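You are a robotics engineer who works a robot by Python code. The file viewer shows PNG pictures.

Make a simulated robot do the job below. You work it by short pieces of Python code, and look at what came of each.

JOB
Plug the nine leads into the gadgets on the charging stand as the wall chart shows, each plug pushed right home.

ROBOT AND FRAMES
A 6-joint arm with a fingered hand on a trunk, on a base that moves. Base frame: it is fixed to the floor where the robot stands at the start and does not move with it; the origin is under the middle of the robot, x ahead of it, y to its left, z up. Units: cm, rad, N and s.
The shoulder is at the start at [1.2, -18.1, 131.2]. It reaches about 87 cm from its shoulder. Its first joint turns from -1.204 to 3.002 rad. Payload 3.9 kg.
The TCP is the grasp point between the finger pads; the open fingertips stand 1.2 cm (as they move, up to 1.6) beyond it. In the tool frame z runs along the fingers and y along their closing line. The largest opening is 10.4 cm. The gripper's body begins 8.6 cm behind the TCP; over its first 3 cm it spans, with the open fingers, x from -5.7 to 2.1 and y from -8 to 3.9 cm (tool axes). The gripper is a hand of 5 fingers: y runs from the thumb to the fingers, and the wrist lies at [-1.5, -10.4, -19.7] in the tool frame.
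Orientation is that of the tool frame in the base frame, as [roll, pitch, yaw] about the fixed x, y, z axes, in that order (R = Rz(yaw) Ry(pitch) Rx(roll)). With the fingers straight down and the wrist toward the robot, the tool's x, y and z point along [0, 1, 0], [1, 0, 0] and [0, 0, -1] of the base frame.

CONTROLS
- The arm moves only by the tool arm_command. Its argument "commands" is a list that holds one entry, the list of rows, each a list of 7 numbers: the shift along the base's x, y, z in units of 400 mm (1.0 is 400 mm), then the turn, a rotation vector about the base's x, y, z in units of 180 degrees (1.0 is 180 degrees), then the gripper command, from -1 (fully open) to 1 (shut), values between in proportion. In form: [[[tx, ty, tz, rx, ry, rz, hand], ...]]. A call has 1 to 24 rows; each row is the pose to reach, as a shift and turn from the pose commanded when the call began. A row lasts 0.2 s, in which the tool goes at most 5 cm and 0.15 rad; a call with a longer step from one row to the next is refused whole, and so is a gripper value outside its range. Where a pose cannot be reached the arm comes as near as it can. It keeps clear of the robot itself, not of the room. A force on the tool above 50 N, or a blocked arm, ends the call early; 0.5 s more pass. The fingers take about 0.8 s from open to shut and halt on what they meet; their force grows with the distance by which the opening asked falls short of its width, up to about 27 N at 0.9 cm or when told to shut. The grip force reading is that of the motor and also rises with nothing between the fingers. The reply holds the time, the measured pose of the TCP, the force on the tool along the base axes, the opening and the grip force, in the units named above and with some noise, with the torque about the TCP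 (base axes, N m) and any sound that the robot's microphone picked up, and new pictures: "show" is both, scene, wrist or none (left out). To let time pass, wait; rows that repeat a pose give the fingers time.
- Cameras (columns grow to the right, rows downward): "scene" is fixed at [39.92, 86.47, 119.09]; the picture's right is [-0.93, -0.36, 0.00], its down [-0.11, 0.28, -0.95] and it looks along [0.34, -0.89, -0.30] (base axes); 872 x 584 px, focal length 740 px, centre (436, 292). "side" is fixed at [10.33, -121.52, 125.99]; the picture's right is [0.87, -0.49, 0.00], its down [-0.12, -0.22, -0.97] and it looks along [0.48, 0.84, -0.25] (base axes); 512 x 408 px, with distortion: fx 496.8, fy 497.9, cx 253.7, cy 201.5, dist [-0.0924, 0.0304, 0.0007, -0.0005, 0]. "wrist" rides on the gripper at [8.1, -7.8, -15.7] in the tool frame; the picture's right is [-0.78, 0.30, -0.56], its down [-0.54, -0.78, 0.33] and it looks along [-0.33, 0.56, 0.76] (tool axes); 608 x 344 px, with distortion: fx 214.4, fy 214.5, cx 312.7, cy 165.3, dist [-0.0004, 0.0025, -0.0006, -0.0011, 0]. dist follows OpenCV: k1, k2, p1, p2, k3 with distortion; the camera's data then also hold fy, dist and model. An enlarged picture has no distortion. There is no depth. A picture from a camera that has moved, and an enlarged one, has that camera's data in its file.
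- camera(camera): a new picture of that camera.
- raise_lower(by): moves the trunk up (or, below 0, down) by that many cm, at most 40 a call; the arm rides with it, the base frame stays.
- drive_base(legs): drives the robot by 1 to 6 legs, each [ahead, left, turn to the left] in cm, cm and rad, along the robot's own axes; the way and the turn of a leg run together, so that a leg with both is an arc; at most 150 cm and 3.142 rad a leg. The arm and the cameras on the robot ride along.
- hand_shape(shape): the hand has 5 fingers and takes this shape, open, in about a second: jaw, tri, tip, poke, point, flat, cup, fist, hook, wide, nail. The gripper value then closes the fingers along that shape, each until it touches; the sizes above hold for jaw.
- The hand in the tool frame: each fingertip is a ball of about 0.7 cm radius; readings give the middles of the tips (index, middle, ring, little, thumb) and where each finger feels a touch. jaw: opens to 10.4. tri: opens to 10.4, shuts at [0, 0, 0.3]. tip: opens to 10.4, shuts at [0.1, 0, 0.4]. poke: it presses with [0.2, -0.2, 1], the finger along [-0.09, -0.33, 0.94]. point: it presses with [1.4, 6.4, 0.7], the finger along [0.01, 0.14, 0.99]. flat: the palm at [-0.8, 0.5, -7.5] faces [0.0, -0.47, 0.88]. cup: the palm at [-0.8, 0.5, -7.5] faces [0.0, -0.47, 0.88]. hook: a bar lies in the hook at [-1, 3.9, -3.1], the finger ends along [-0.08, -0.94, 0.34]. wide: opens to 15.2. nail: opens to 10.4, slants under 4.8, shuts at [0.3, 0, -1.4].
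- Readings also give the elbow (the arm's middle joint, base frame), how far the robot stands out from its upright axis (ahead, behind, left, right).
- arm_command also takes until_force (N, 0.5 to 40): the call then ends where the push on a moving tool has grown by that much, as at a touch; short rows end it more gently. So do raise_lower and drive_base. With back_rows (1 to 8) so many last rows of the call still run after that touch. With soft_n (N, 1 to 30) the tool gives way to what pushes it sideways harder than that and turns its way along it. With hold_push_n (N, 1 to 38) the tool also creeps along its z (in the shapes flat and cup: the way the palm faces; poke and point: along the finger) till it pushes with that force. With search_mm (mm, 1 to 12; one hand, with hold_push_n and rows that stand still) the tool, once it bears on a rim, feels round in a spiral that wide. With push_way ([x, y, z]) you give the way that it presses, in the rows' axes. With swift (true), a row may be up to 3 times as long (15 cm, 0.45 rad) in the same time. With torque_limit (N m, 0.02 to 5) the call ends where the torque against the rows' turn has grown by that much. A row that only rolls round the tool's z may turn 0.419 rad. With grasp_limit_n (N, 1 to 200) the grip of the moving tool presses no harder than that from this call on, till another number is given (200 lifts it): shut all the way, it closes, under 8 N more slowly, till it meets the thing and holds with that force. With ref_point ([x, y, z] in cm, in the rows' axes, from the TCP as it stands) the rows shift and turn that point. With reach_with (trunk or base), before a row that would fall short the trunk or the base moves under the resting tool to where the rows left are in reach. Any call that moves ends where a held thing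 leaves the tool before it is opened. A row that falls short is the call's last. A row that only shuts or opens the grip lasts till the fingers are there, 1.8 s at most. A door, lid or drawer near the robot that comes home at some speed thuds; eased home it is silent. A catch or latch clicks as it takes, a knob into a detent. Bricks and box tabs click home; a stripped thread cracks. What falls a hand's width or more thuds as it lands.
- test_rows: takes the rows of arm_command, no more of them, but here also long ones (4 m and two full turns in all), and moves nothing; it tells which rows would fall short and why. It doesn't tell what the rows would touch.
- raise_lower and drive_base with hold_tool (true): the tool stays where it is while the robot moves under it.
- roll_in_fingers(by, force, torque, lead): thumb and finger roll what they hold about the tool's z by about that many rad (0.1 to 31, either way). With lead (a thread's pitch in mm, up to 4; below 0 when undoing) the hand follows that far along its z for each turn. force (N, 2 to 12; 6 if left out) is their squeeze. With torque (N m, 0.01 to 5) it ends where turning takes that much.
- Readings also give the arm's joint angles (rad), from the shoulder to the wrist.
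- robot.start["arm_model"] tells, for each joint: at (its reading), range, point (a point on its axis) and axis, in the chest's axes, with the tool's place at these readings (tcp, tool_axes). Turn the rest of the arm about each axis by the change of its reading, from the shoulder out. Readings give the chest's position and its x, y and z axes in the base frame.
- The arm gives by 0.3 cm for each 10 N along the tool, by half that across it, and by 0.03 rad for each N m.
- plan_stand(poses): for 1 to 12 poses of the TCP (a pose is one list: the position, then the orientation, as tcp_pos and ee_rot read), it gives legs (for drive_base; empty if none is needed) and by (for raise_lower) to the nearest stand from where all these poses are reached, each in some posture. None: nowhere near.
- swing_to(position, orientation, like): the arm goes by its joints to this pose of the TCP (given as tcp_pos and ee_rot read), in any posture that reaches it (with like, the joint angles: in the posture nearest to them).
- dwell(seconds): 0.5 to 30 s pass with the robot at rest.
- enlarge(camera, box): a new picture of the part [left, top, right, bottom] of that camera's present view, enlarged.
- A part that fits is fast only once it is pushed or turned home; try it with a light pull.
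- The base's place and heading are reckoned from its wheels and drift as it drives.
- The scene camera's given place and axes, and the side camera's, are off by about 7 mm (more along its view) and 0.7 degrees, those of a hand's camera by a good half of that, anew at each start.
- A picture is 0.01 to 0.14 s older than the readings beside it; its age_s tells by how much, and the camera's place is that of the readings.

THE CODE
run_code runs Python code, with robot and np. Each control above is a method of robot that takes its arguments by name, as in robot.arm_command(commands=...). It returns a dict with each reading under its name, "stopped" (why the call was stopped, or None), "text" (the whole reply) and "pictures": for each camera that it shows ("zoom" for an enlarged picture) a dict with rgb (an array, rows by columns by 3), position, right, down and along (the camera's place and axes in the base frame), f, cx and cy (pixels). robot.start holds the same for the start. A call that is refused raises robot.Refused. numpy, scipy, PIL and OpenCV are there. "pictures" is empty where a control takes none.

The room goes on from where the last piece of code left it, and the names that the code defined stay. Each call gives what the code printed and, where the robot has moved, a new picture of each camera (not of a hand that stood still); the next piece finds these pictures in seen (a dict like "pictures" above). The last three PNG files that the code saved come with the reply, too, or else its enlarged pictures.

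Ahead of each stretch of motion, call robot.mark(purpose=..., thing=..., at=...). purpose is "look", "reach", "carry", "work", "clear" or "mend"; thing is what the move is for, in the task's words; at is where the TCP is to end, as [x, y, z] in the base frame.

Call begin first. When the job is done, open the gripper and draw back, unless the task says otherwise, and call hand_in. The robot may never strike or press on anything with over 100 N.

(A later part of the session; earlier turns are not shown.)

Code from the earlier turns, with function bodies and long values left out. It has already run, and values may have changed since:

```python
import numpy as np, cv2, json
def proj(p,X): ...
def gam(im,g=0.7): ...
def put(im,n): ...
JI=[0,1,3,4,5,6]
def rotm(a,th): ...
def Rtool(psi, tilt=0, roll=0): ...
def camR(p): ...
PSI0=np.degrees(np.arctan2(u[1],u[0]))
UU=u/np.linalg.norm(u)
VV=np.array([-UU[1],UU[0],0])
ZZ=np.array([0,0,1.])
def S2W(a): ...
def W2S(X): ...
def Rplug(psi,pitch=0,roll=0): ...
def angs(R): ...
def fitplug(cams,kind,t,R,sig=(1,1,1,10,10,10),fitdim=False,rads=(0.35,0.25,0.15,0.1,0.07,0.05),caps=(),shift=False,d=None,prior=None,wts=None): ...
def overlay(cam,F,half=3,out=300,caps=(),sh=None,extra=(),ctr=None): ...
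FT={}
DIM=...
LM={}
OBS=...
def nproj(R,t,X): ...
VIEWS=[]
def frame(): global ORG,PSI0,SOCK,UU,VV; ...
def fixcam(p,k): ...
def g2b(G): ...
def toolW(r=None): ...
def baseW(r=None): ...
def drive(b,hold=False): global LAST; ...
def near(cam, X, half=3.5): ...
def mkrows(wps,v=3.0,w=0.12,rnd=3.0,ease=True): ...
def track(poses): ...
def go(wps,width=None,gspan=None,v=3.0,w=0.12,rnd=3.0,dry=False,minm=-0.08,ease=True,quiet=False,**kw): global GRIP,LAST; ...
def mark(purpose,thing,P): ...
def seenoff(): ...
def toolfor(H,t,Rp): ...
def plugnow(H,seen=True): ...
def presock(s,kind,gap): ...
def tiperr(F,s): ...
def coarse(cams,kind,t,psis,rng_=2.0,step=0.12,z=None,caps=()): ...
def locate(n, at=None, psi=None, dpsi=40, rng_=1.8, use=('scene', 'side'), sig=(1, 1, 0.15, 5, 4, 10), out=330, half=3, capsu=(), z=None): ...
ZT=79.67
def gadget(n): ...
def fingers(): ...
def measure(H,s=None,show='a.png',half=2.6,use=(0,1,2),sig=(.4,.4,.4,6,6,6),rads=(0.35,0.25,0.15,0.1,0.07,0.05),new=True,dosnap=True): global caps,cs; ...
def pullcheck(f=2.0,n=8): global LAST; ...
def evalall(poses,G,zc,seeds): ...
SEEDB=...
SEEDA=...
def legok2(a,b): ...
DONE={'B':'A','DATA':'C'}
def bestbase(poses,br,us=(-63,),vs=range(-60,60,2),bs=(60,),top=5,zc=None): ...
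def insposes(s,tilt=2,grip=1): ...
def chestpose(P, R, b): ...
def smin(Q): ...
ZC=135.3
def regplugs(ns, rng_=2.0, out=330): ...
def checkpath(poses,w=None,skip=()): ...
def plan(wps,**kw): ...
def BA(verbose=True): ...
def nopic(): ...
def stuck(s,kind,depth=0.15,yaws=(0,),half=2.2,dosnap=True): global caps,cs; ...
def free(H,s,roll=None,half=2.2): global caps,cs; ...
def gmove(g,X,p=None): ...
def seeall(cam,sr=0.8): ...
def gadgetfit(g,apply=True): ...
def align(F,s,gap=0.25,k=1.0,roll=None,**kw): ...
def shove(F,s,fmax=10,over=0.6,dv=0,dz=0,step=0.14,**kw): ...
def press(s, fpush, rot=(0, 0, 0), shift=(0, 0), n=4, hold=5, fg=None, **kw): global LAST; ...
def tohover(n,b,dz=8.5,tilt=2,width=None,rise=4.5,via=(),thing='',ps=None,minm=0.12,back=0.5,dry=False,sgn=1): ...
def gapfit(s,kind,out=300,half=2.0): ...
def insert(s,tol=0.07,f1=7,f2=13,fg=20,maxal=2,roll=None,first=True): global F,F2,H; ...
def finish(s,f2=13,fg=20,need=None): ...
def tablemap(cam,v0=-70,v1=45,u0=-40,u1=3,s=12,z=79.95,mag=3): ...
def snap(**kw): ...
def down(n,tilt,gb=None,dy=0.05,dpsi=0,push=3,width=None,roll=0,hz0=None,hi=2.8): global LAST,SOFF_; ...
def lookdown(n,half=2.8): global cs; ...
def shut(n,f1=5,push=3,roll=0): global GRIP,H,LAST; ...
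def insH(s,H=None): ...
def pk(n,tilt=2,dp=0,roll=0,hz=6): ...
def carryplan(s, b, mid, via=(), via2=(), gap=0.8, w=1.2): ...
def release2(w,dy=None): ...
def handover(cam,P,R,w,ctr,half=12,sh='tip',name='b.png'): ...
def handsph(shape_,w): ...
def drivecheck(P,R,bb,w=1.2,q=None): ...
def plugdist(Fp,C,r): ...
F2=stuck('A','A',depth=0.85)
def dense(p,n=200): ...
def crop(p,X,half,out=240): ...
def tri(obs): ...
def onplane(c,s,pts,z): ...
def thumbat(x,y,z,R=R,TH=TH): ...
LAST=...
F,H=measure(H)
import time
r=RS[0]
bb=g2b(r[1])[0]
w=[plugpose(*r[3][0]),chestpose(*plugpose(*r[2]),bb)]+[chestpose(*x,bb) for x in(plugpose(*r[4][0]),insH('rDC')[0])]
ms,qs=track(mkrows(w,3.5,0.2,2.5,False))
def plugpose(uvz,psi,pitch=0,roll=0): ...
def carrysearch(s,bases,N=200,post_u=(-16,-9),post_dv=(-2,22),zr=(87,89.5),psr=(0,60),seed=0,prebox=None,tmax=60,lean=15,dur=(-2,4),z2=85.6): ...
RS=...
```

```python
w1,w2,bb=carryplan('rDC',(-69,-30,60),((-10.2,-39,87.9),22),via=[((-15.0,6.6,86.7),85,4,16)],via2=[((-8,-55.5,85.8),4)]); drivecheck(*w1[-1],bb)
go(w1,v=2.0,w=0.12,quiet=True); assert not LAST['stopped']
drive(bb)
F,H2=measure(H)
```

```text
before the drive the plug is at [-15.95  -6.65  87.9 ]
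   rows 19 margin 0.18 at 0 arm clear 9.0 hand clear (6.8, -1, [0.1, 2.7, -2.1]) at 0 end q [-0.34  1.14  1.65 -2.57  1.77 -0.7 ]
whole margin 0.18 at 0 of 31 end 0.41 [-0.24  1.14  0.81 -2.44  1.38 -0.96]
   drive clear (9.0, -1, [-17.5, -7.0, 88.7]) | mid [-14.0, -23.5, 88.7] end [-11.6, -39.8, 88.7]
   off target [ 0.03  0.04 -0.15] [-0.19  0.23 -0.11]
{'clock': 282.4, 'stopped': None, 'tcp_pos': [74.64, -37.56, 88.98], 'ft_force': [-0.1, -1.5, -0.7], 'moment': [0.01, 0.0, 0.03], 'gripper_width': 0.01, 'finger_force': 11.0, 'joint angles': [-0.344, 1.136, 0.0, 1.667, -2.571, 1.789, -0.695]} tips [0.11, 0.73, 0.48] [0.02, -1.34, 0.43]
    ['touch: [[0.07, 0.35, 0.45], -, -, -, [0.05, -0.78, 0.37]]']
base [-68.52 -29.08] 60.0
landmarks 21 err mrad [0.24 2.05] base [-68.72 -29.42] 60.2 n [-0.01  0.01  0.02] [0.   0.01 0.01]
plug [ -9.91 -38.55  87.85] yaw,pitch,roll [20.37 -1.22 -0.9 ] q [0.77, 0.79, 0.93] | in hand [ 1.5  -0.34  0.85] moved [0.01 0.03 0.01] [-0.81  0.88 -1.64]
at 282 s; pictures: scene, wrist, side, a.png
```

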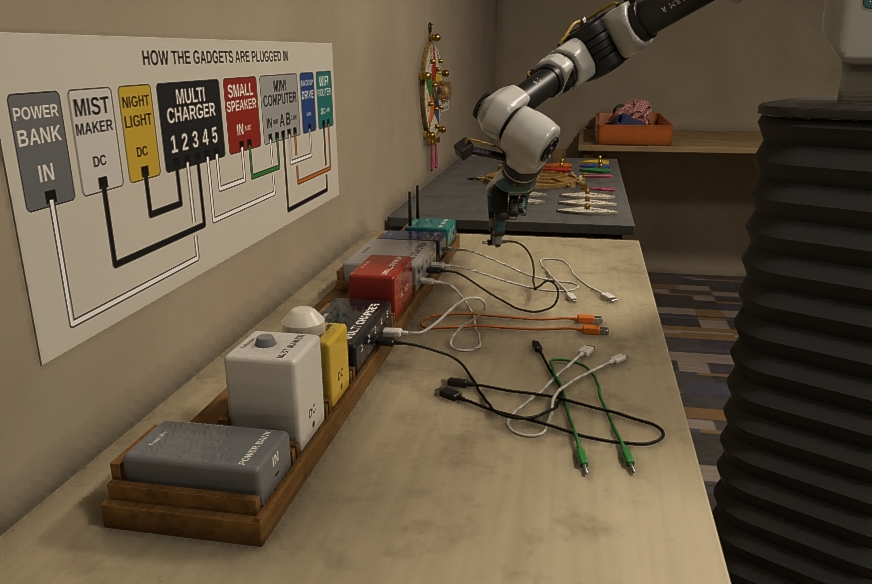

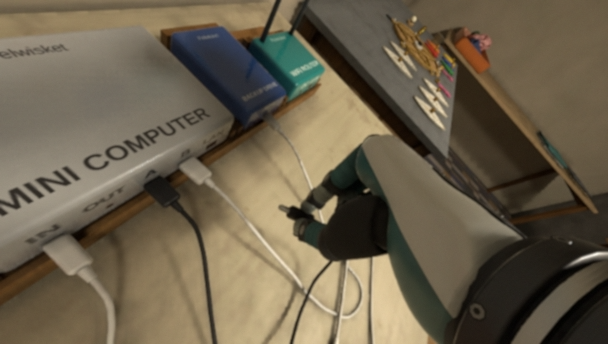

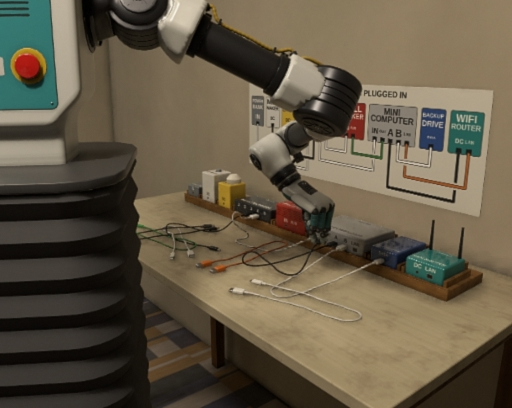

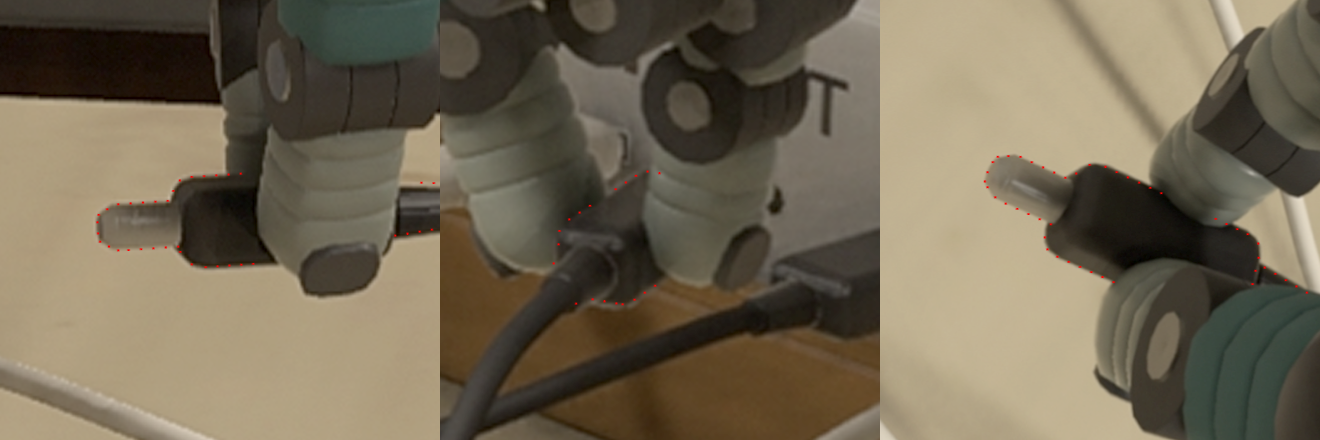

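```python
H=H2; gadgetfit('rt'); so=seenoff(); print(so)
def approach(s,via,gap=0.8,v=1.8):
    so=seenoff(); w2=[plugpose(*x) for x in via]+[toolfor(H,presock(s,H['kind'],gap),Rplug(PSI0,0,ROLL))]; w2=[(P-so,R) for P,R in w2]
    m,ac,hc=plan(w2,w=DIM[H['kind']][1]-0.4); assert m>0.03 and ac>1.5 and hc>0.1
    go(w2,v=v,w=0.11,quiet=True); assert not LAST['stopped']
ROLL=0
approach('rDC',[((-8,-55.5,85.8),4)])
F,H=free(H,'rDC')
```

```text
rt shift [0.   0.01] deg 0.0 seen [2, 7] res 0.4
[-0.06 -0.16  0.08]
   rows 14 margin 0.01 at 8 arm clear 12.7 hand clear (2.25, 12, [0.0, -1.1, 0.3]) at 13 end q [-0.48  1.22  0.98 -2.28  1.32 -0.82]
Traceback (most recent call last):
  File "code162", line 7, in <module>
    approach('rDC',[((-8,-55.5,85.8),4)])
    ~~~~~~~~^^^^^^^^^^^^^^^^^^^^^^^^^^^^^
  File "code162", line 4, in approach
    m,ac,hc=plan(w2,w=DIM[H['kind']][1]-0.4); assert m>0.03 and ac>1.5 and hc>0.1
                                                     ^^^^^^^^^^^^^^^^^^^^^^^^^^^^
AssertionError
at 282 s; pictures: 2229_zoom.png, 2230_zoom.png
```

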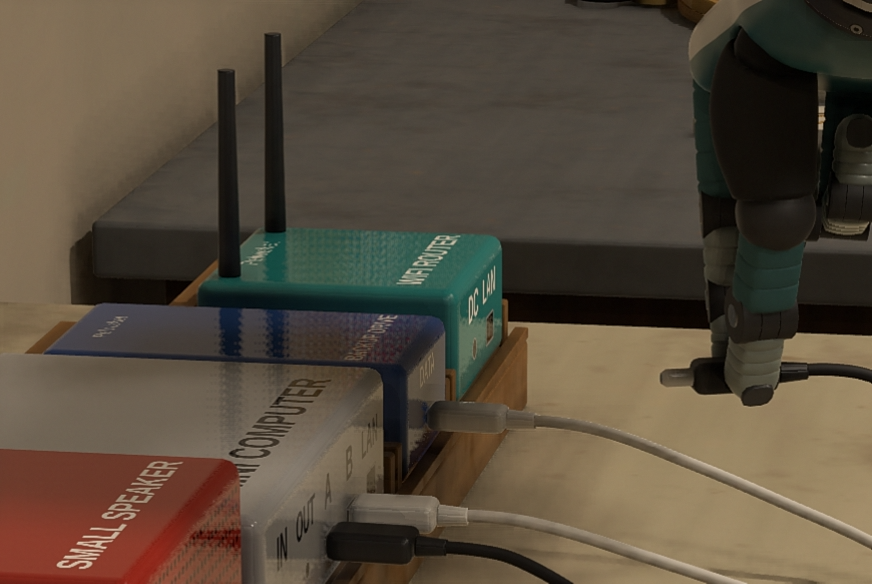

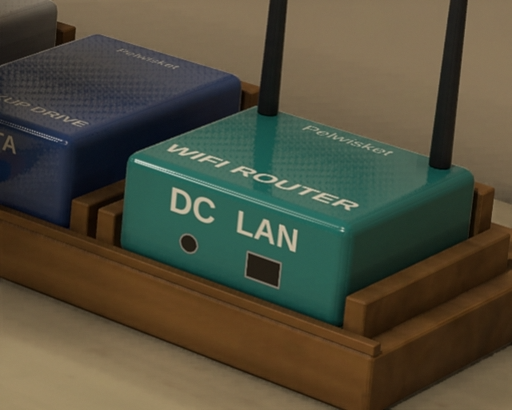

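```python
def bestvia(s,cands,gap=0.8):
    so=seenoff(); out=[]
    for via in cands:
        w2=[plugpose(*x) for x in via]+[toolfor(H,presock(s,H['kind'],gap),Rplug(PSI0,0,ROLL))]; w2=[(P-so,R) for P,R in w2]
        ms,qs=track(mkrows(w2,2.0,0.12,3.0)); out.append((ms.min(),via)); print(round(ms.min(),2),via)
    return max(out,key=lambda x:x[0])[1]
via=bestvia('rDC',[[((-6.5,-49,85.8),ps_),((-4.2,-56.5,84.3),0)] for ps_ in(0,8,-8)]+[[((-5.5,-49,85.6),0),((-3.8,-56.5,84.1),-3)]])
approach('rDC',via)
F,H=free(H,'rDC')
```

```text
0.24 [((-6.5, -49, 85.8), 0), ((-4.2, -56.5, 84.3), 0)]
0.24 [((-6.5, -49, 85.8), 8), ((-4.2, -56.5, 84.3), 0)]
0.23 [((-6.5, -49, 85.8), -8), ((-4.2, -56.5, 84.3), 0)]
0.24 [((-5.5, -49, 85.6), 0), ((-3.8, -56.5, 84.1), -3)]
   rows 13 margin 0.24 at 0 arm clear 12.7 hand clear (2.25, 12, [0.0, -1.1, 0.3]) at 12 end q [-0.48  1.22  0.98 -2.28  1.32 -0.82]
   off target [-0.14  0.05  0.06] [0.08 0.03 0.35]
landmarks 4 err mrad [0.1  0.13] base [-68.74 -29.46] 60.2 n [ 0.03 -0.04  0.01] [ 0.06 -0.02 -0.05]
TIP u,v,z [-0.85  0.15  0.06] yaw,pitch,roll [1.94 0.29 0.42] q [0.99, 0.67, 0.98] | in hand [ 1.46 -0.36  0.84] [ 4.32 -4.69  4.81]
at 286 s; pictures: scene, wrist, side, a.png
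```

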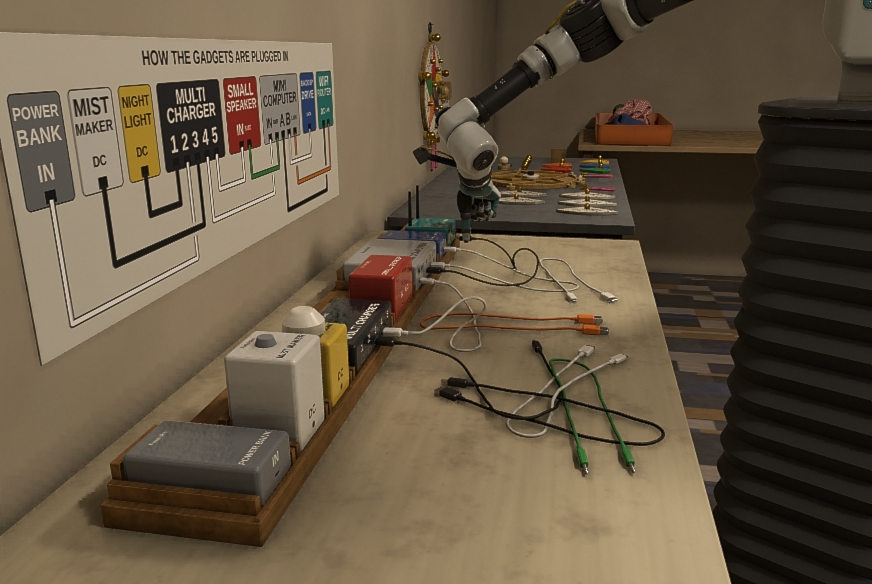

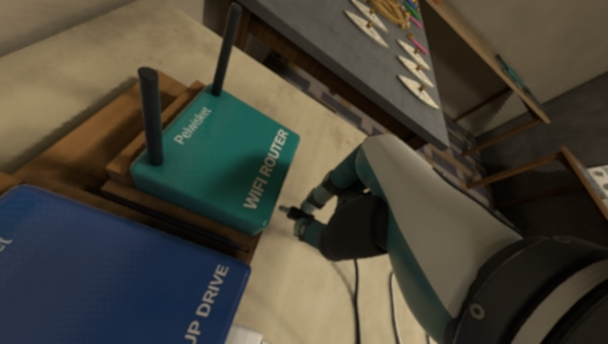

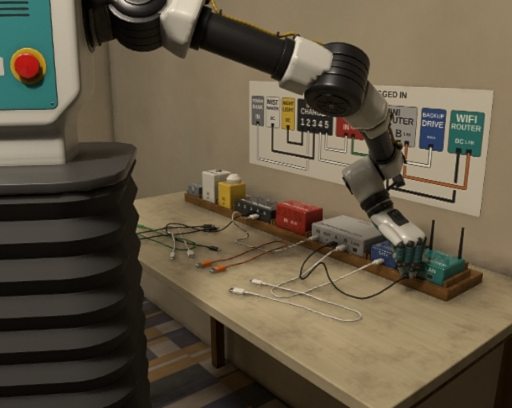

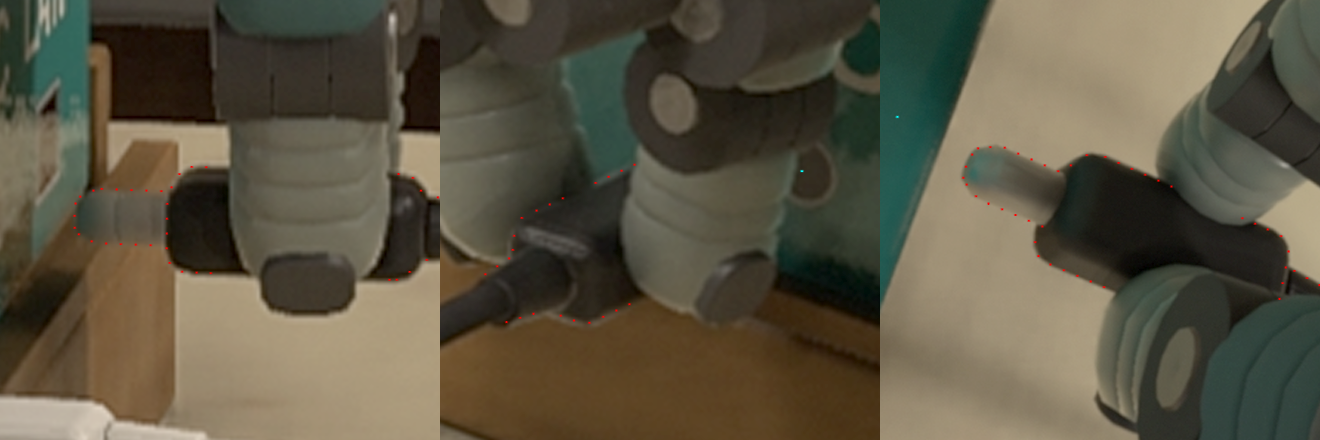

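```python
print({k:v for k,v in LM['s_rDC'].items() if k!='img' and not hasattr(v,'shape') or (hasattr(v,'shape') and v.size<10)})
for k in('scene','side'):
    c=near(k,SOCK['rDC'],3)
    for n in [n for n in LM if gadget(n)=='rt']:
        if n in OBS[k]: print(k,n,((OBS[k][n]-nproj(camR(c),c['position'],LM[n]['X'][None])[0])*np.linalg.norm(c['position']-LM[n]['X'])).round(3))
ims=[]
for k in('scene','side'):
    c=near(k,SOCK['rDC'],3); im=np.ascontiguousarray(gam(crop(c,SOCK['rDC'],1.2,500),0.7)); u,v=proj(c,SOCK['rDC']); s=500/(2*1.2*c['f']/((SOCK['rDC']-c['position'])@c['along']))
    for a in np.arange(0,6.28,0.2):
        p=(proj(c,SOCK['rDC']+0.31*(VV*np.cos(a)+ZZ*np.sin(a)))-[u,v])*s+250; cv2.circle(im,(int(p[0]),int(p[1])),1,(255,255,0),-1)
    ims.append(im)
put(np.hstack(ims),'a.png')
```

```text
{'X': array([ 88.77, -52.82,  83.66]), 'X0': array([ 88.71, -52.79,  83.59]), 'ex': array([ 0.16, -0.99, -0.  ]), 'ey': array([-0., -0., -1.]), 'w': 2.0, 'h': 1.3, 's': 30}
scene t_rt0 [0.01 0.01]
scene t_rt1 [0.01 0.01]
side s_rDC [ 0. -0.]
side l_rDC [-0.  0.]
side s_rLAN [ 0.01 -0.01]
side l_rLAN [-0.01  0.01]
side t_rt0 [-0. -0.]
side t_rt1 [-0. -0.]
side b_rt [-0.01  0.  ]
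at 286 s; pictures: a.png
```

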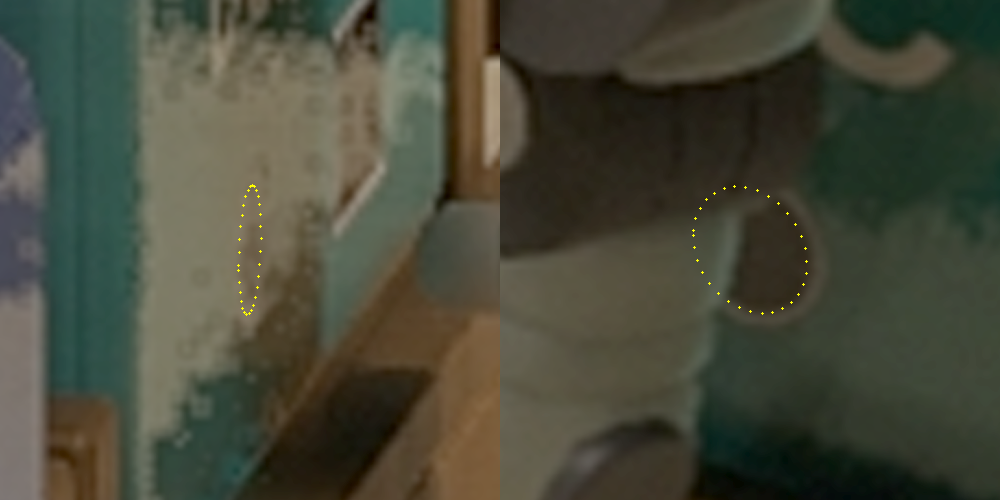

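```python
mark('work','push the barrel plug into router DC',toolW()[0]+UU*1.8)
def enter(s,g,tol=0.14,dv=0.02,f1=7):
    global F,H,F2
    k=H['kind']; align(F,s,0.25,k=0.9); F,H=free(H,s); e=tiperr(F,s); a=angs(F['R'])-[PSI0,0,0]
    if max(abs(e[1]),abs(e[2]))>tol or max(abs(a[0]),abs(a[1]))>4: print('not lined up'); return None
    r=shove(F,s,fmax=f1,over=0.2,dv=dv); print('snap',r)
    gadgetfit(g); F2=stuck(s,k,yaws=(-4,0,4),depth=DIM[k][3]-(0.1 if r else 0.5)); return r
r=enter('rDC','rt')
```

```text
off target [0.06 0.15 0.05] [-0.04 -0.04 -0.49]
landmarks 4 err mrad [0.11 0.14] base [-68.75 -29.49] 60.2 n [ 0.   -0.02  0.08] [ 0.03 -0.02 -0.03]
TIP u,v,z [-0.18  0.02 -0.01] yaw,pitch,roll [-0.36 -0.25  0.23] q [0.97, 0.9, 0.99] | in hand [ 1.47 -0.34  0.89] [ 4.22 -4.98  4.78]
tcp [ -2.02 -57.92  84.42] force u,v,z [-3.71 -0.62  0.4 ] width 0.01 grip 10.5 stopped in row 10: the force on the tool changed by as much as was asked; the commanded pose now lies on the row's line, as far along as the tool got ['touch: [[0.1, 0.18, 0.53], -, -, -, [-0.07, -0.75, 0.43]]']
tool from home u,v,z [-0.38 -0.16  0.03]
snap False
rt shift [0.1  0.03] deg -0.01 seen [0, 4] res 0.9
landmarks 3 err mrad [0.1  0.13] base [-68.77 -29.46] 60.1 n [ 0.07 -0.07  0.06] [ 0.07  0.05 -0.02]
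shoulder [-0.57 -0.06 -0.  ] yaw,pitch,roll [3.91 1.45 2.22] [1.0, 0.67, 0.88] tip [0.38 0.01 0.02] in hand [ 1.36 -0.43  0.78] tips [0.11, 0.73, 0.48] [-0.08, -1.34, 0.39]
at 290 s; pictures: scene, wrist, side, a.png
```

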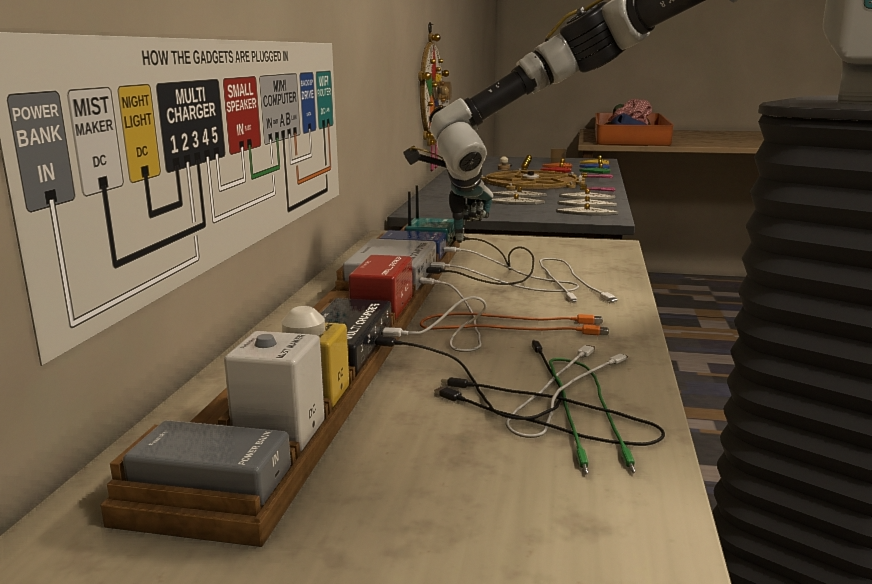

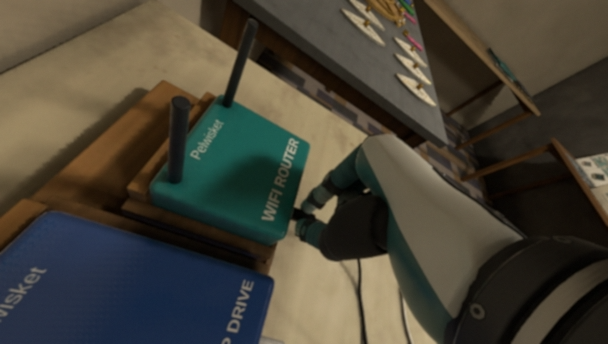

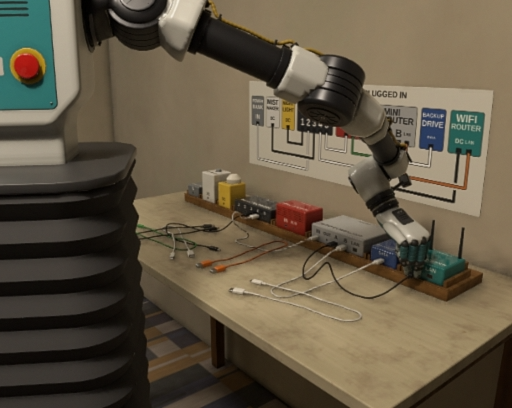

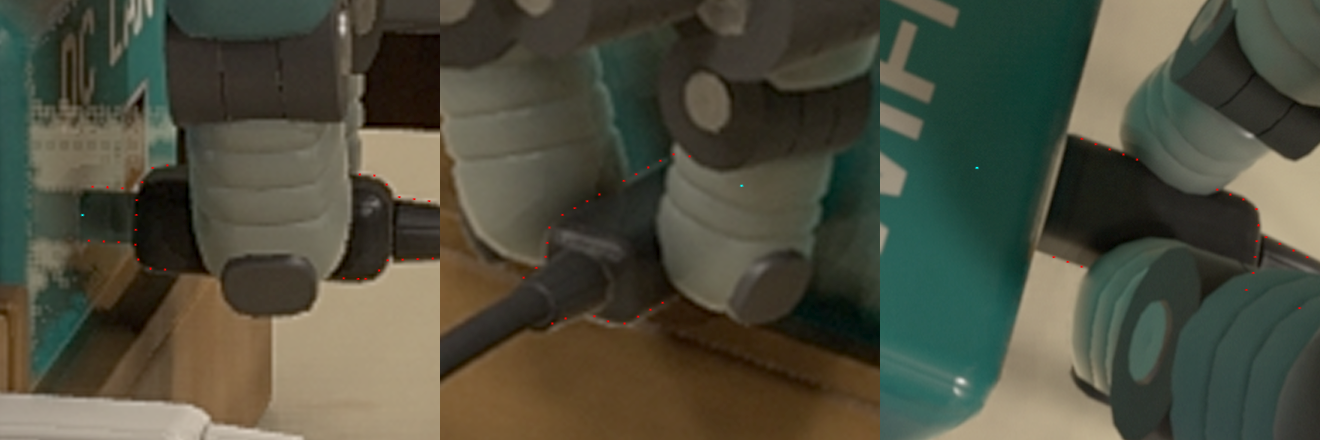

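```python
def home(s,g,f2=13,fg=20):
    global F2
    k=F2['kind']; r=finish(s,f2,fg); print('snap',r)
    if r: pullcheck(2.0,9)
    gadgetfit(g); F2=stuck(s,k,yaws=(-3,0,3),depth=DIM[k][3]-0.08); return r
r=home('rDC','rt')
```

```text
tcp [ -1.45 -57.98  84.49] force u,v,z [-7.82  0.33  1.  ] width 0.01 grip 19.6 None ['touch: [[0.13, 0.34, 0.47], -, -, -, [-0.09, -0.75, 0.4]]', 'heard: snap']
snap True
pull: came back 0.34 force u 2.1 None ['mean force: [0.23, 0.82, 0.59]']
rt shift [-0.09 -0.04] deg 0.02 seen [1, 4] res 1.9
landmarks 3 err mrad [0.17 0.22] base [-68.75 -29.54] 60.2 n [ 0.01  0.03 -0.03] [-0.02 -0.01 -0.02]
shoulder [-0.04  0.    0.01] yaw,pitch,roll [-3.19  0.4  -3.08] [1.0, 0.91, 0.81] tip [ 0.91 -0.05  0.02] in hand [ 1.58 -0.33  0.82] tips [0.14, 0.63, 0.46] [0.16, -1.37, 0.37]
at 294 s; pictures: scene, wrist, side, a.png
```

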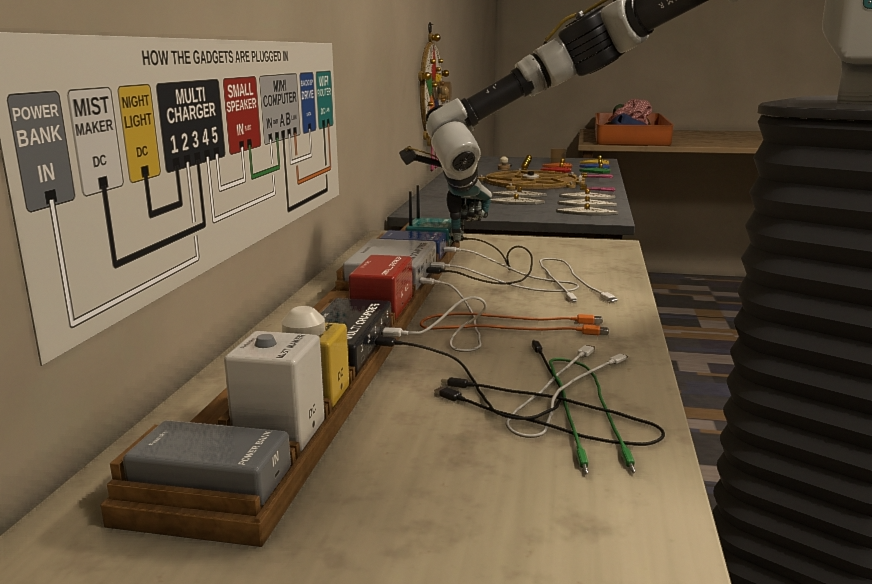

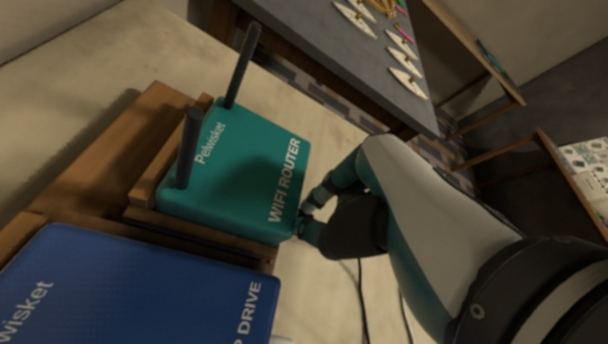

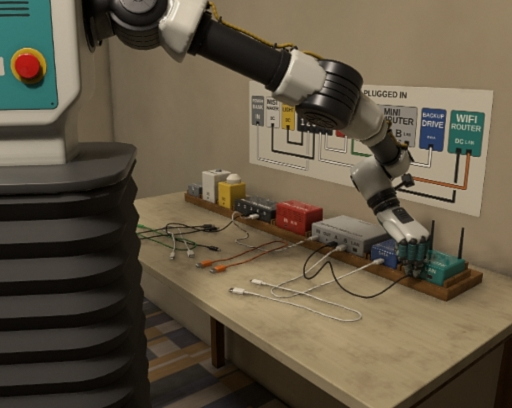

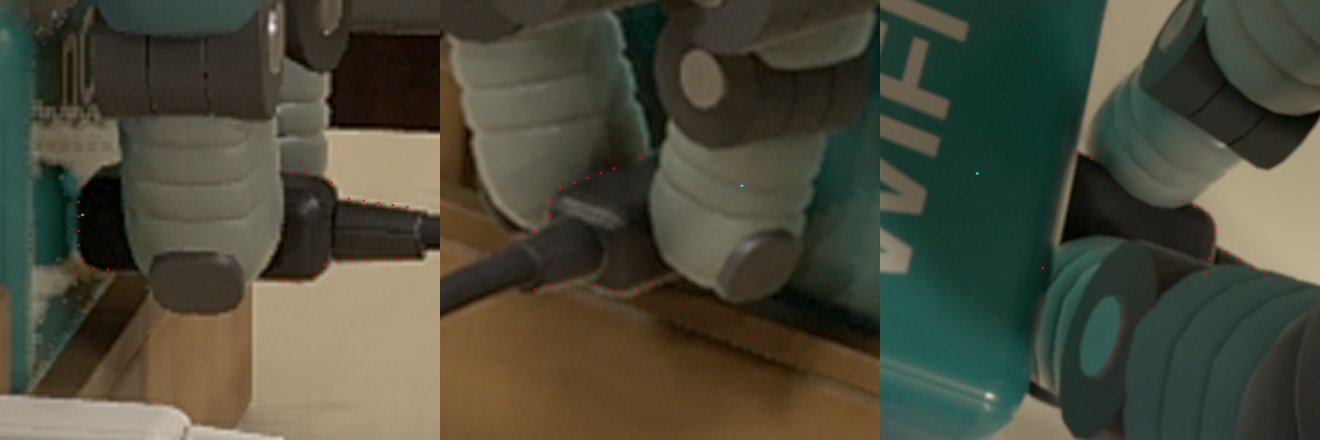

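```python
mark('clear','let go of the plug in router DC',toolW()[0]+ZZ*4); release2(1.7); DONE['rDC']='D'
ims=locate('o1',dpsi=15,rng_=1.5)+locate('o2',dpsi=15,rng_=1.5); put(np.hstack(ims),'a.png')
print('o2+LAN'); o=bestbase(pk('o2',2)+insposes('LAN',2),'B',us=(-62,-64,-67),vs=range(-56,-14,2),bs=(60,69,78,86,95),top=6)
print('o1+rLAN'); o=bestbase(pk('o1',2)+insposes('rLAN',2),'B',us=(-62,-64,-67),vs=range(-56,-14,2),bs=(52,60,69,78,86),top=6)
print('o1'); o=bestbase(pk('o1',2),'B',us=(-62,-64,-67),vs=range(-56,-14,2),bs=(60,69,78,86),top=6)
put(tablemap('scene',v0=-70,v1=0,u0=-40,u1=0,s=18,mag=5),'b.png')
```

```text
tcp [ -1.9  -57.52  84.32] force u,v,z [-0.09  0.11  0.4 ] width 1.58 grip 0.1 None []
tips [-0.04, 1.53, 0.43] [0.02, -1.72, 0.34]
o1 [-29.48 -17.96  80.26] [-182.74   -0.3     0.45] [0.79, 0.88] 19.5
o2 [-28.7  -22.73  80.25] [-177.37   -0.24    0.79] [0.93, 0.9] 19.9
o2+LAN
o1+rLAN
o1
   [-67. -48.  60.] 0.41 [ 0.1   0.38  1.54 -2.41  1.09  2.59] [ 0.1   0.32  1.35 -2.39  0.94  2.44]
   [-67. -46.  60.] 0.39 [ 0.05  0.43  1.59 -2.37  1.07  2.61] [ 0.05  0.36  1.39 -2.35  0.93  2.45]
   [-67. -50.  60.] 0.39 [ 0.15  0.34  1.49 -2.45  1.1   2.58] [ 0.15  0.29  1.29 -2.42  0.94  2.43]
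   [-67. -44.  60.] 0.38 [-0.01  0.48  1.63 -2.33  1.05  2.62] [-0.01  0.4   1.44 -2.31  0.91  2.45]
   [-64. -48.  60.] 0.37 [ 0.06  0.33  1.62 -2.48  1.11  2.63] [ 0.05  0.28  1.43 -2.46  0.95  2.49]
   [-67. -42.  60.] 0.37 [-0.07  0.53  1.67 -2.28  1.02  2.63] [-0.06  0.44  1.48 -2.27  0.89  2.46]
at 296 s; pictures: scene, wrist, side, a.png, b.png
```

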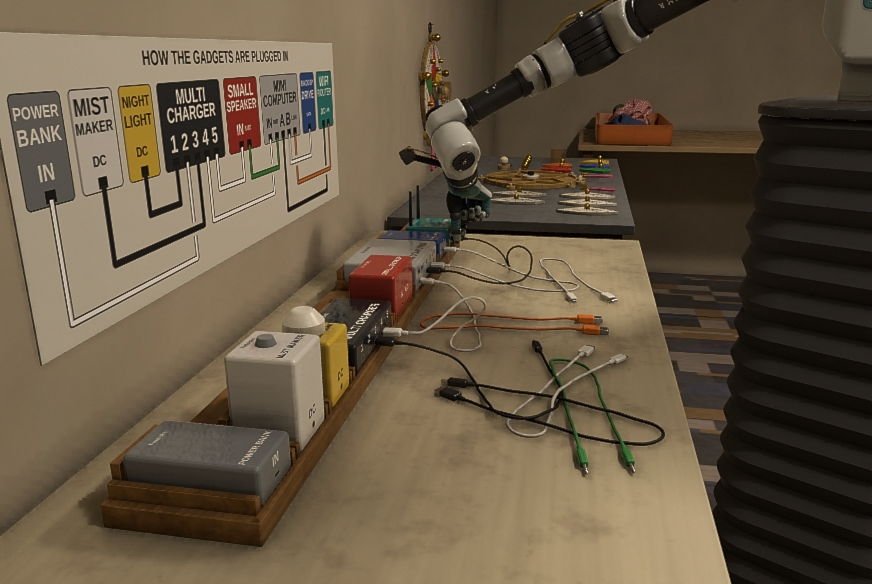

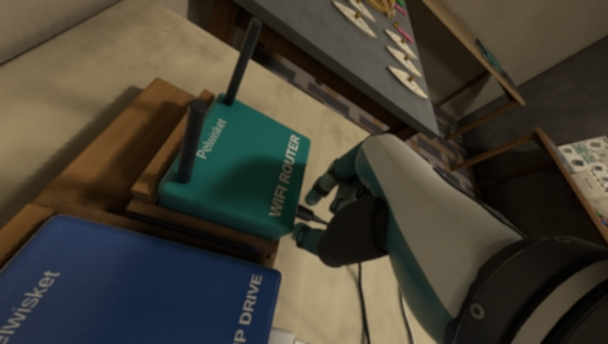

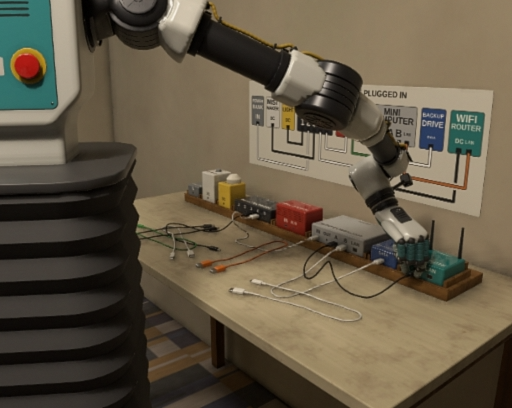

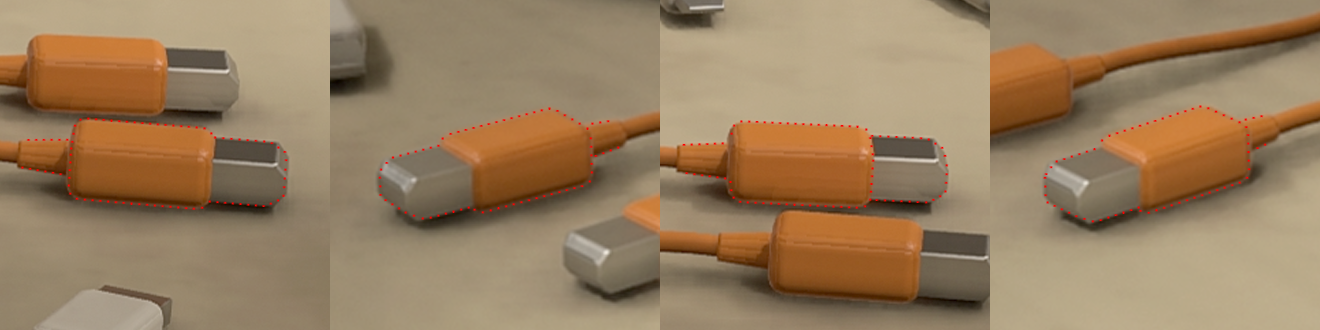

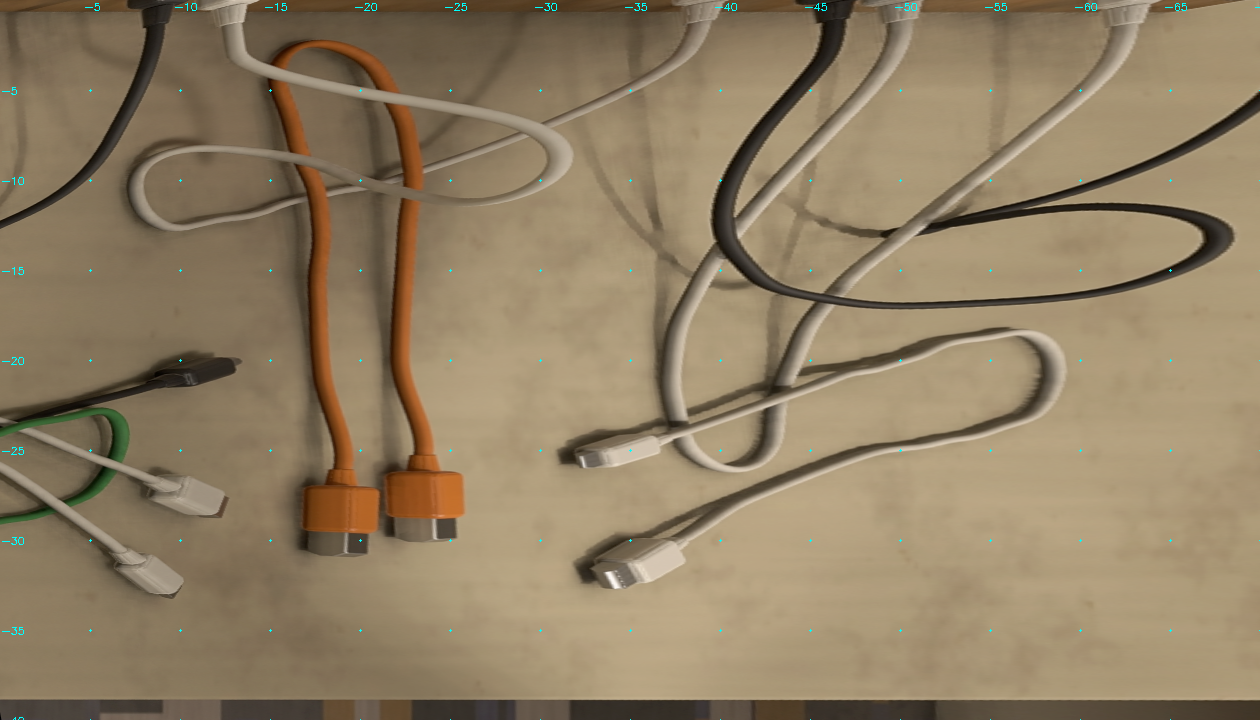

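```python
def mgrid(poses,us,vs,bs,br='B'):
    G=np.array([(a,b,c) for a in us for b in vs for c in bs if legok2(a,b)],float)
    idx,mm,Qa,Qb=evalall(poses,G,ZC,SEEDB if br=='B' else SEEDA); best={}
    for j in range(len(mm)):
        if (Qa[j,5]>0)!=(br=='B') or Qa[j,0]>1.8: continue
        k=tuple(G[idx[j]]); best[k]=max(best.get(k,-9),mm[j])
    return best
def showgrid(named,us,vs,bs,br='B'):
    Gs={n:mgrid(p,us,vs,bs,br) for n,p in named.items()}
    print('v      ',' '.join('%5d'%v for v in vs))
    for u in us:
        for b in bs:
            for n in Gs: print('%d %3d %-5s'%(u,b,n),' '.join(('%5.2f'%Gs[n][(u,v,b)] if Gs[n].get((u,v,b),-9)>0 else '    .') for v in vs))
    return Gs
Gs=showgrid({'o2':pk('o2',2),'o1':pk('o1',2),'LAN':insposes('LAN',2),'rLAN':insposes('rLAN',2)},(-68,),list(range(-56,-14,3)),(52,60,69,78)); nopic()
```

```text
v         -56   -53   -50   -47   -44   -41   -38   -35   -32   -29   -26   -23   -20   -17
-68  52 o2     0.25  0.30  0.35  0.40  0.46  0.53  0.59  0.66  0.69  0.67  0.55  0.41  0.24     .
-68  52 o1     0.17  0.21  0.26  0.31  0.36  0.42  0.48  0.52  0.51  0.52  0.54  0.54  0.39  0.22
-68  52 LAN       .     .     .     .     .     .     .     .     .     .     .  0.01  0.08  0.15
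-68  52 rLAN      .     .     .     .  0.01  0.08  0.15  0.22  0.29  0.34  0.29  0.20  0.08     .
-68  60 o2     0.39  0.44  0.50  0.53  0.52  0.52  0.53  0.55  0.47  0.31  0.11     .     .     .
-68  60 o1     0.30  0.35  0.40  0.42  0.40  0.38  0.36  0.35  0.35  0.35  0.33  0.13     .     .
-68  60 LAN       .     .     .     .     .     .     .     .  0.06  0.15  0.23  0.32  0.40  0.49
-68  60 rLAN      .  0.06  0.14  0.23  0.32  0.40  0.49  0.37  0.23  0.11  0.05  0.05  0.07     .
-68  69 o2     0.43  0.41  0.39  0.37  0.35  0.35  0.36  0.17     .     .     .     .     .     .
-68  69 o1     0.33  0.30  0.26  0.23  0.20  0.16  0.13  0.08  0.01     .     .     .     .     .
-68  69 LAN       .     .     .     .  0.01  0.11  0.21  0.32  0.42  0.51  0.35     .     .     .
-68  69 rLAN   0.31  0.41  0.50  0.35     .     .     .     .     .     .     .     .     .     .
-68  78 o2     0.26  0.23  0.19  0.15  0.11     .     .     .     .     .     .     .     .     .
-68  78 o1     0.15  0.10  0.05     .     .     .     .     .     .     .     .     .     .     .
-68  78 LAN       .     .  0.12  0.22  0.29  0.39  0.48  0.27     .     .     .     .     .     .
-68  78 rLAN   0.28     .     .     .     .     .     .     .     .     .     .     .     .     .
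at 296 s; pictures: z.png
```

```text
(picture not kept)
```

```python
c1=fixcam(seen['scene'],'scene'); 
im=robot.camera(camera='side')['pictures']['side']; c2=near('side',S2W([-14,-44,83]),12); cs1=near('scene',S2W([-14,-44,83]),12)
put(np.hstack([cv2.resize(gam(c['rgb'],0.7),(700,700)) for c in(cs1,c2)]),'a.png'); sA=np.array(cs1['rgb'].shape[1::-1])/700; sB=np.array(c2['rgb'].shape[1::-1])/700
```

```text
at 296 s; pictures: a.png
```

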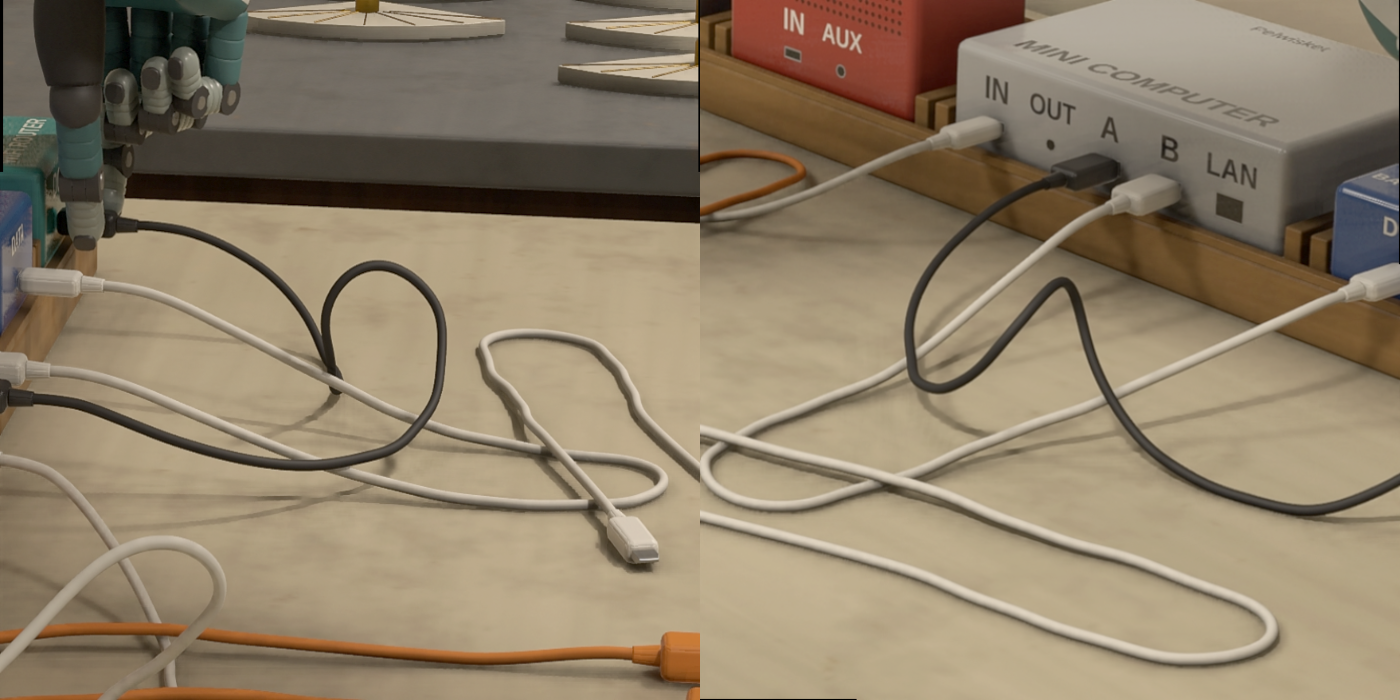

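```python
def tricable2(cA,sA,pA,cB,sB,pB,n=24,zmax=9):
    A=dense(pA,n)*sA; B=dense(pB,400)*sB; out=[]; zs=np.arange(ZT+0.1,ZT+zmax,0.04); E=[];XX=[];TT=[]
    for a in A:
        d=np.array(cA['along'])+np.array(cA['right'])*(a[0]-cA['cx'])/cA['f']+np.array(cA['down'])*(a[1]-cA['cy'])/cA['f']; o=np.array(cA['position'])
        X=o+d*((zs-o[2])/d[2])[:,None]; D=np.linalg.norm(proj(cB,X)[:,None]-B[None],axis=2); E.append(D.min(0)); XX.append(X[D.argmin(0)])
    E=np.minimum(np.array(E),30); XX=np.array(XX); C=E[0].copy(); bk=[]
    for i in range(1,n):
        dd=np.linalg.norm(XX[i][:,None]-XX[i-1][None],axis=2)**2*1.0+C[None]+1e4*(np.arange(400)[None]>np.arange(400)[:,None]); bk.append(dd.argmin(1)); C=dd.min(1)+E[i]
    j=C.argmin(); js=[j]
    for b in bk[::-1]: j=b[j]; js.append(j)
    return np.array([XX[i,j] for i,j in enumerate(js[::-1])])
K1=tricable2(cs1,sA,[(40,400),(120,418),(210,450),(310,466),(390,450),(435,395),(440,320),(415,277),(380,265),(340,285),(325,340),(335,390),(320,340),(280,285),(220,243),(140,226)],c2,sB,[(350,183),(290,213),(230,275),(210,340),(215,375),(240,388),(280,368),(325,315),(363,283),(380,315),(410,400),(470,465),(560,505),(630,508),(699,485)],30)
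print(W2S(K1).round(1)); nopic()
```

```text
[[ -3.6 -33.8  83.6]
 [ -4.9 -33.9  83.5]
 [ -6.2 -33.8  83.3]
 [ -7.4 -33.9  82.9]
 [ -8.6 -34.1  82.5]
 [ -9.8 -34.4  82.1]
 [-10.9 -34.9  81.7]
 [-12.1 -35.7  81.3]
 [-13.3 -36.7  81. ]
 [-14.6 -37.9  80.8]
 [-15.7 -39.5  80.7]
 [-16.6 -40.5  81.2]
 [-17.3 -42.3  81.7]
 [-17.5 -43.6  82.6]
 [-17.5 -44.6  83.6]
 [-17.  -45.2  84.6]
 [-16.1 -45.2  85.5]
 [-14.8 -44.9  85.8]
 [-13.6 -44.6  85.2]
 [-13.  -44.6  84.2]
 [-12.9 -45.3  82.5]
 [-13.  -48.1  80.4]
 [-12.4 -52.6  79.8]
 [-11.4 -55.4  80.6]
 [-10.5 -56.4  81.4]
 [ -9.4 -56.4  82.2]
 [ -8.2 -56.3  83. ]
 [ -6.9 -55.8  83.7]
 [ -5.6 -55.3  84.2]
 [ -4.1 -54.8  84.3]]
at 296 s; pictures: z.png
```

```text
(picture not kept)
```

```python
def headof(R): return np.degrees(np.arctan2(R[1,0],R[0,0]))-PSI0
def tpose(uvz,psi,tilt=2,roll=0): return S2W(uvz),Rtool(PSI0+psi,tilt,roll)
def pathsearch(first,last,ps0,ps1,zr=(88,90),N=400,nv=2,lean=12,dev=5,seed=0,tmax=60,ubox=(-34,-6),mk=tpose,good=0.3,p0=None,p1=None):
    rg=np.random.default_rng(seed); p0=W2S(first[-1][0]) if p0 is None else np.array(p0); p1=W2S(last[0][0]) if p1 is None else np.array(p1); res=[]; t0=time.time(); best=None
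    def ev(x):
        vs=[]
        for i in range(nv):
            f=(i+1)/(nv+1); du,dv,z,g,pt,ro=x[i]; p=p0+(p1-p0)*f
            vs.append(((float(np.clip(p[0]+du*dev,*ubox)),p[1]+dv*dev,zr[0]+(zr[1]-zr[0])*(z+1)/2),ps0+(ps1-ps0)*(f+g*0.6/(nv+1)),pt*lean,ro*lean))
        w=list(first)+[mk(*v) for v in vs]+list(last); ms,qs=track(mkrows(w,3.5,0.2,2.5,False))
        return min(ms[1:].min(),good)-0.01*np.abs(x[:,[0,1,3,4,5]]).sum(),ms.min(),vs,w
    x=np.zeros((nv,6)); x[:,2]=-1; best=(ev(x),x)
    for i in range(N):
        if time.time()-t0>tmax: break
        y=rg.uniform(-1,1,(nv,6)) if (i<N//4 and best[0][1]<good) else np.clip(best[1]+rg.normal(0,0.25,(nv,6))*(rg.random((nv,6))<0.4),-1,1)
        r=ev(y)
        if r[0]>best[0][0]: best=(r,y)
    print('margin',round(best[0][1],2),[(np.round(v[0],1).tolist(),*np.round(v[1:]).tolist()) for v in best[0][2]]); return best[0][3]
P0,R0=toolW(); hov=pk('o2',2,hz=6.5)[0]
wq=pathsearch([(P0+ZZ*3.5-UU*0.5,R0)],[hov],0,-177.4,zr=(88.2,90),nv=3); plan(wq,w=2.6); nopic()
```

```text
margin 0.32 [([-8.5, -48.5, 88.3], -47.0, 3.0, 4.0), ([-14.3, -40.4, 88.4], -87.0, 0.0, 5.0), ([-18.3, -31.2, 88.2], -133.0, 4.0, 0.0)]
   rows 29 margin 0.32 at 28 arm clear 12.3 hand clear (0.76, 20, [0.0, 2.0, 0.4]) at 0 end q [-0.7   1.15  1.78 -1.54  0.42  2.34]
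at 296 s; pictures: z.png
```

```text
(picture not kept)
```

```python
mark('reach','orange lead: first plug (for computer LAN)',pk('o2',2)[1][0])
go(wq,width=2.7,gspan=(0.9,3.5),v=2.4,w=0.14,rnd=2.5,quiet=True); assert not LAST['stopped']
def snap6(nmin=6):
    n0=len(VIEWS); snap()
    if len(VIEWS)>n0 and len(VIEWS[-1]['obs'])<nmin: VIEWS.pop(); BA(False)
snap6(); gadgetfit('rt')
def wristoff(n,out=330):
    F0=FT[n]; caps=fingers(); c=near('wrist',F0['t']-F0['R'][:,0],3.6); ps=angs(F0['R'])[0]
    s_,t,p2=coarse([c],F0['kind'],F0['t']-F0['R'][:,0],[ps-3,ps,ps+3],0.8,z=F0['t'][2])
    Fw=fitplug([c],F0['kind'],t,rotm(ZZ,np.radians(p2-ps))@F0['R'],sig=np.array((1,1,.003,1,1,5)),rads=(0.25,0.15,0.1,0.07,0.05),caps=caps)
    print('  wrist sees',n,'off',W2S(Fw['t'])-W2S(F0['t']),round(angs(Fw['R'])[0]-ps,1),Fw['q']); return Fw,overlay(c,Fw,3,out,caps=caps)
ims=[wristoff(n,300)[1] for n in('o2','o1')]; put(np.hstack(ims+gapfit('rDC','D')),'a.png'); print(seenoff())
```

```text
off target [ 0.07 -0.    0.12] [ 0.17  0.16 -0.26]
landmarks 12 err mrad [0.17 0.32] base [-68.72 -29.47] 60.2 n [0.01 0.01 0.03] [-0.04  0.06  0.06]
rt shift [-0.1  -0.04] deg 0.02 seen [2, 6] res 0.7
  wrist sees o2 off [ 0.1   0.07 -0.  ] -0.2 [0.86]
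  wrist sees o1 off [ 0.06  0.06 -0.  ] 0.0 [0.91]
rDC shoulder [-0.05  0.03 -0.  ] [-2.72  0.55 -1.11] [1.0, 0.89]
[-0.01 -0.03 -0.09]
at 303 s; pictures: scene, wrist, side, a.png
```

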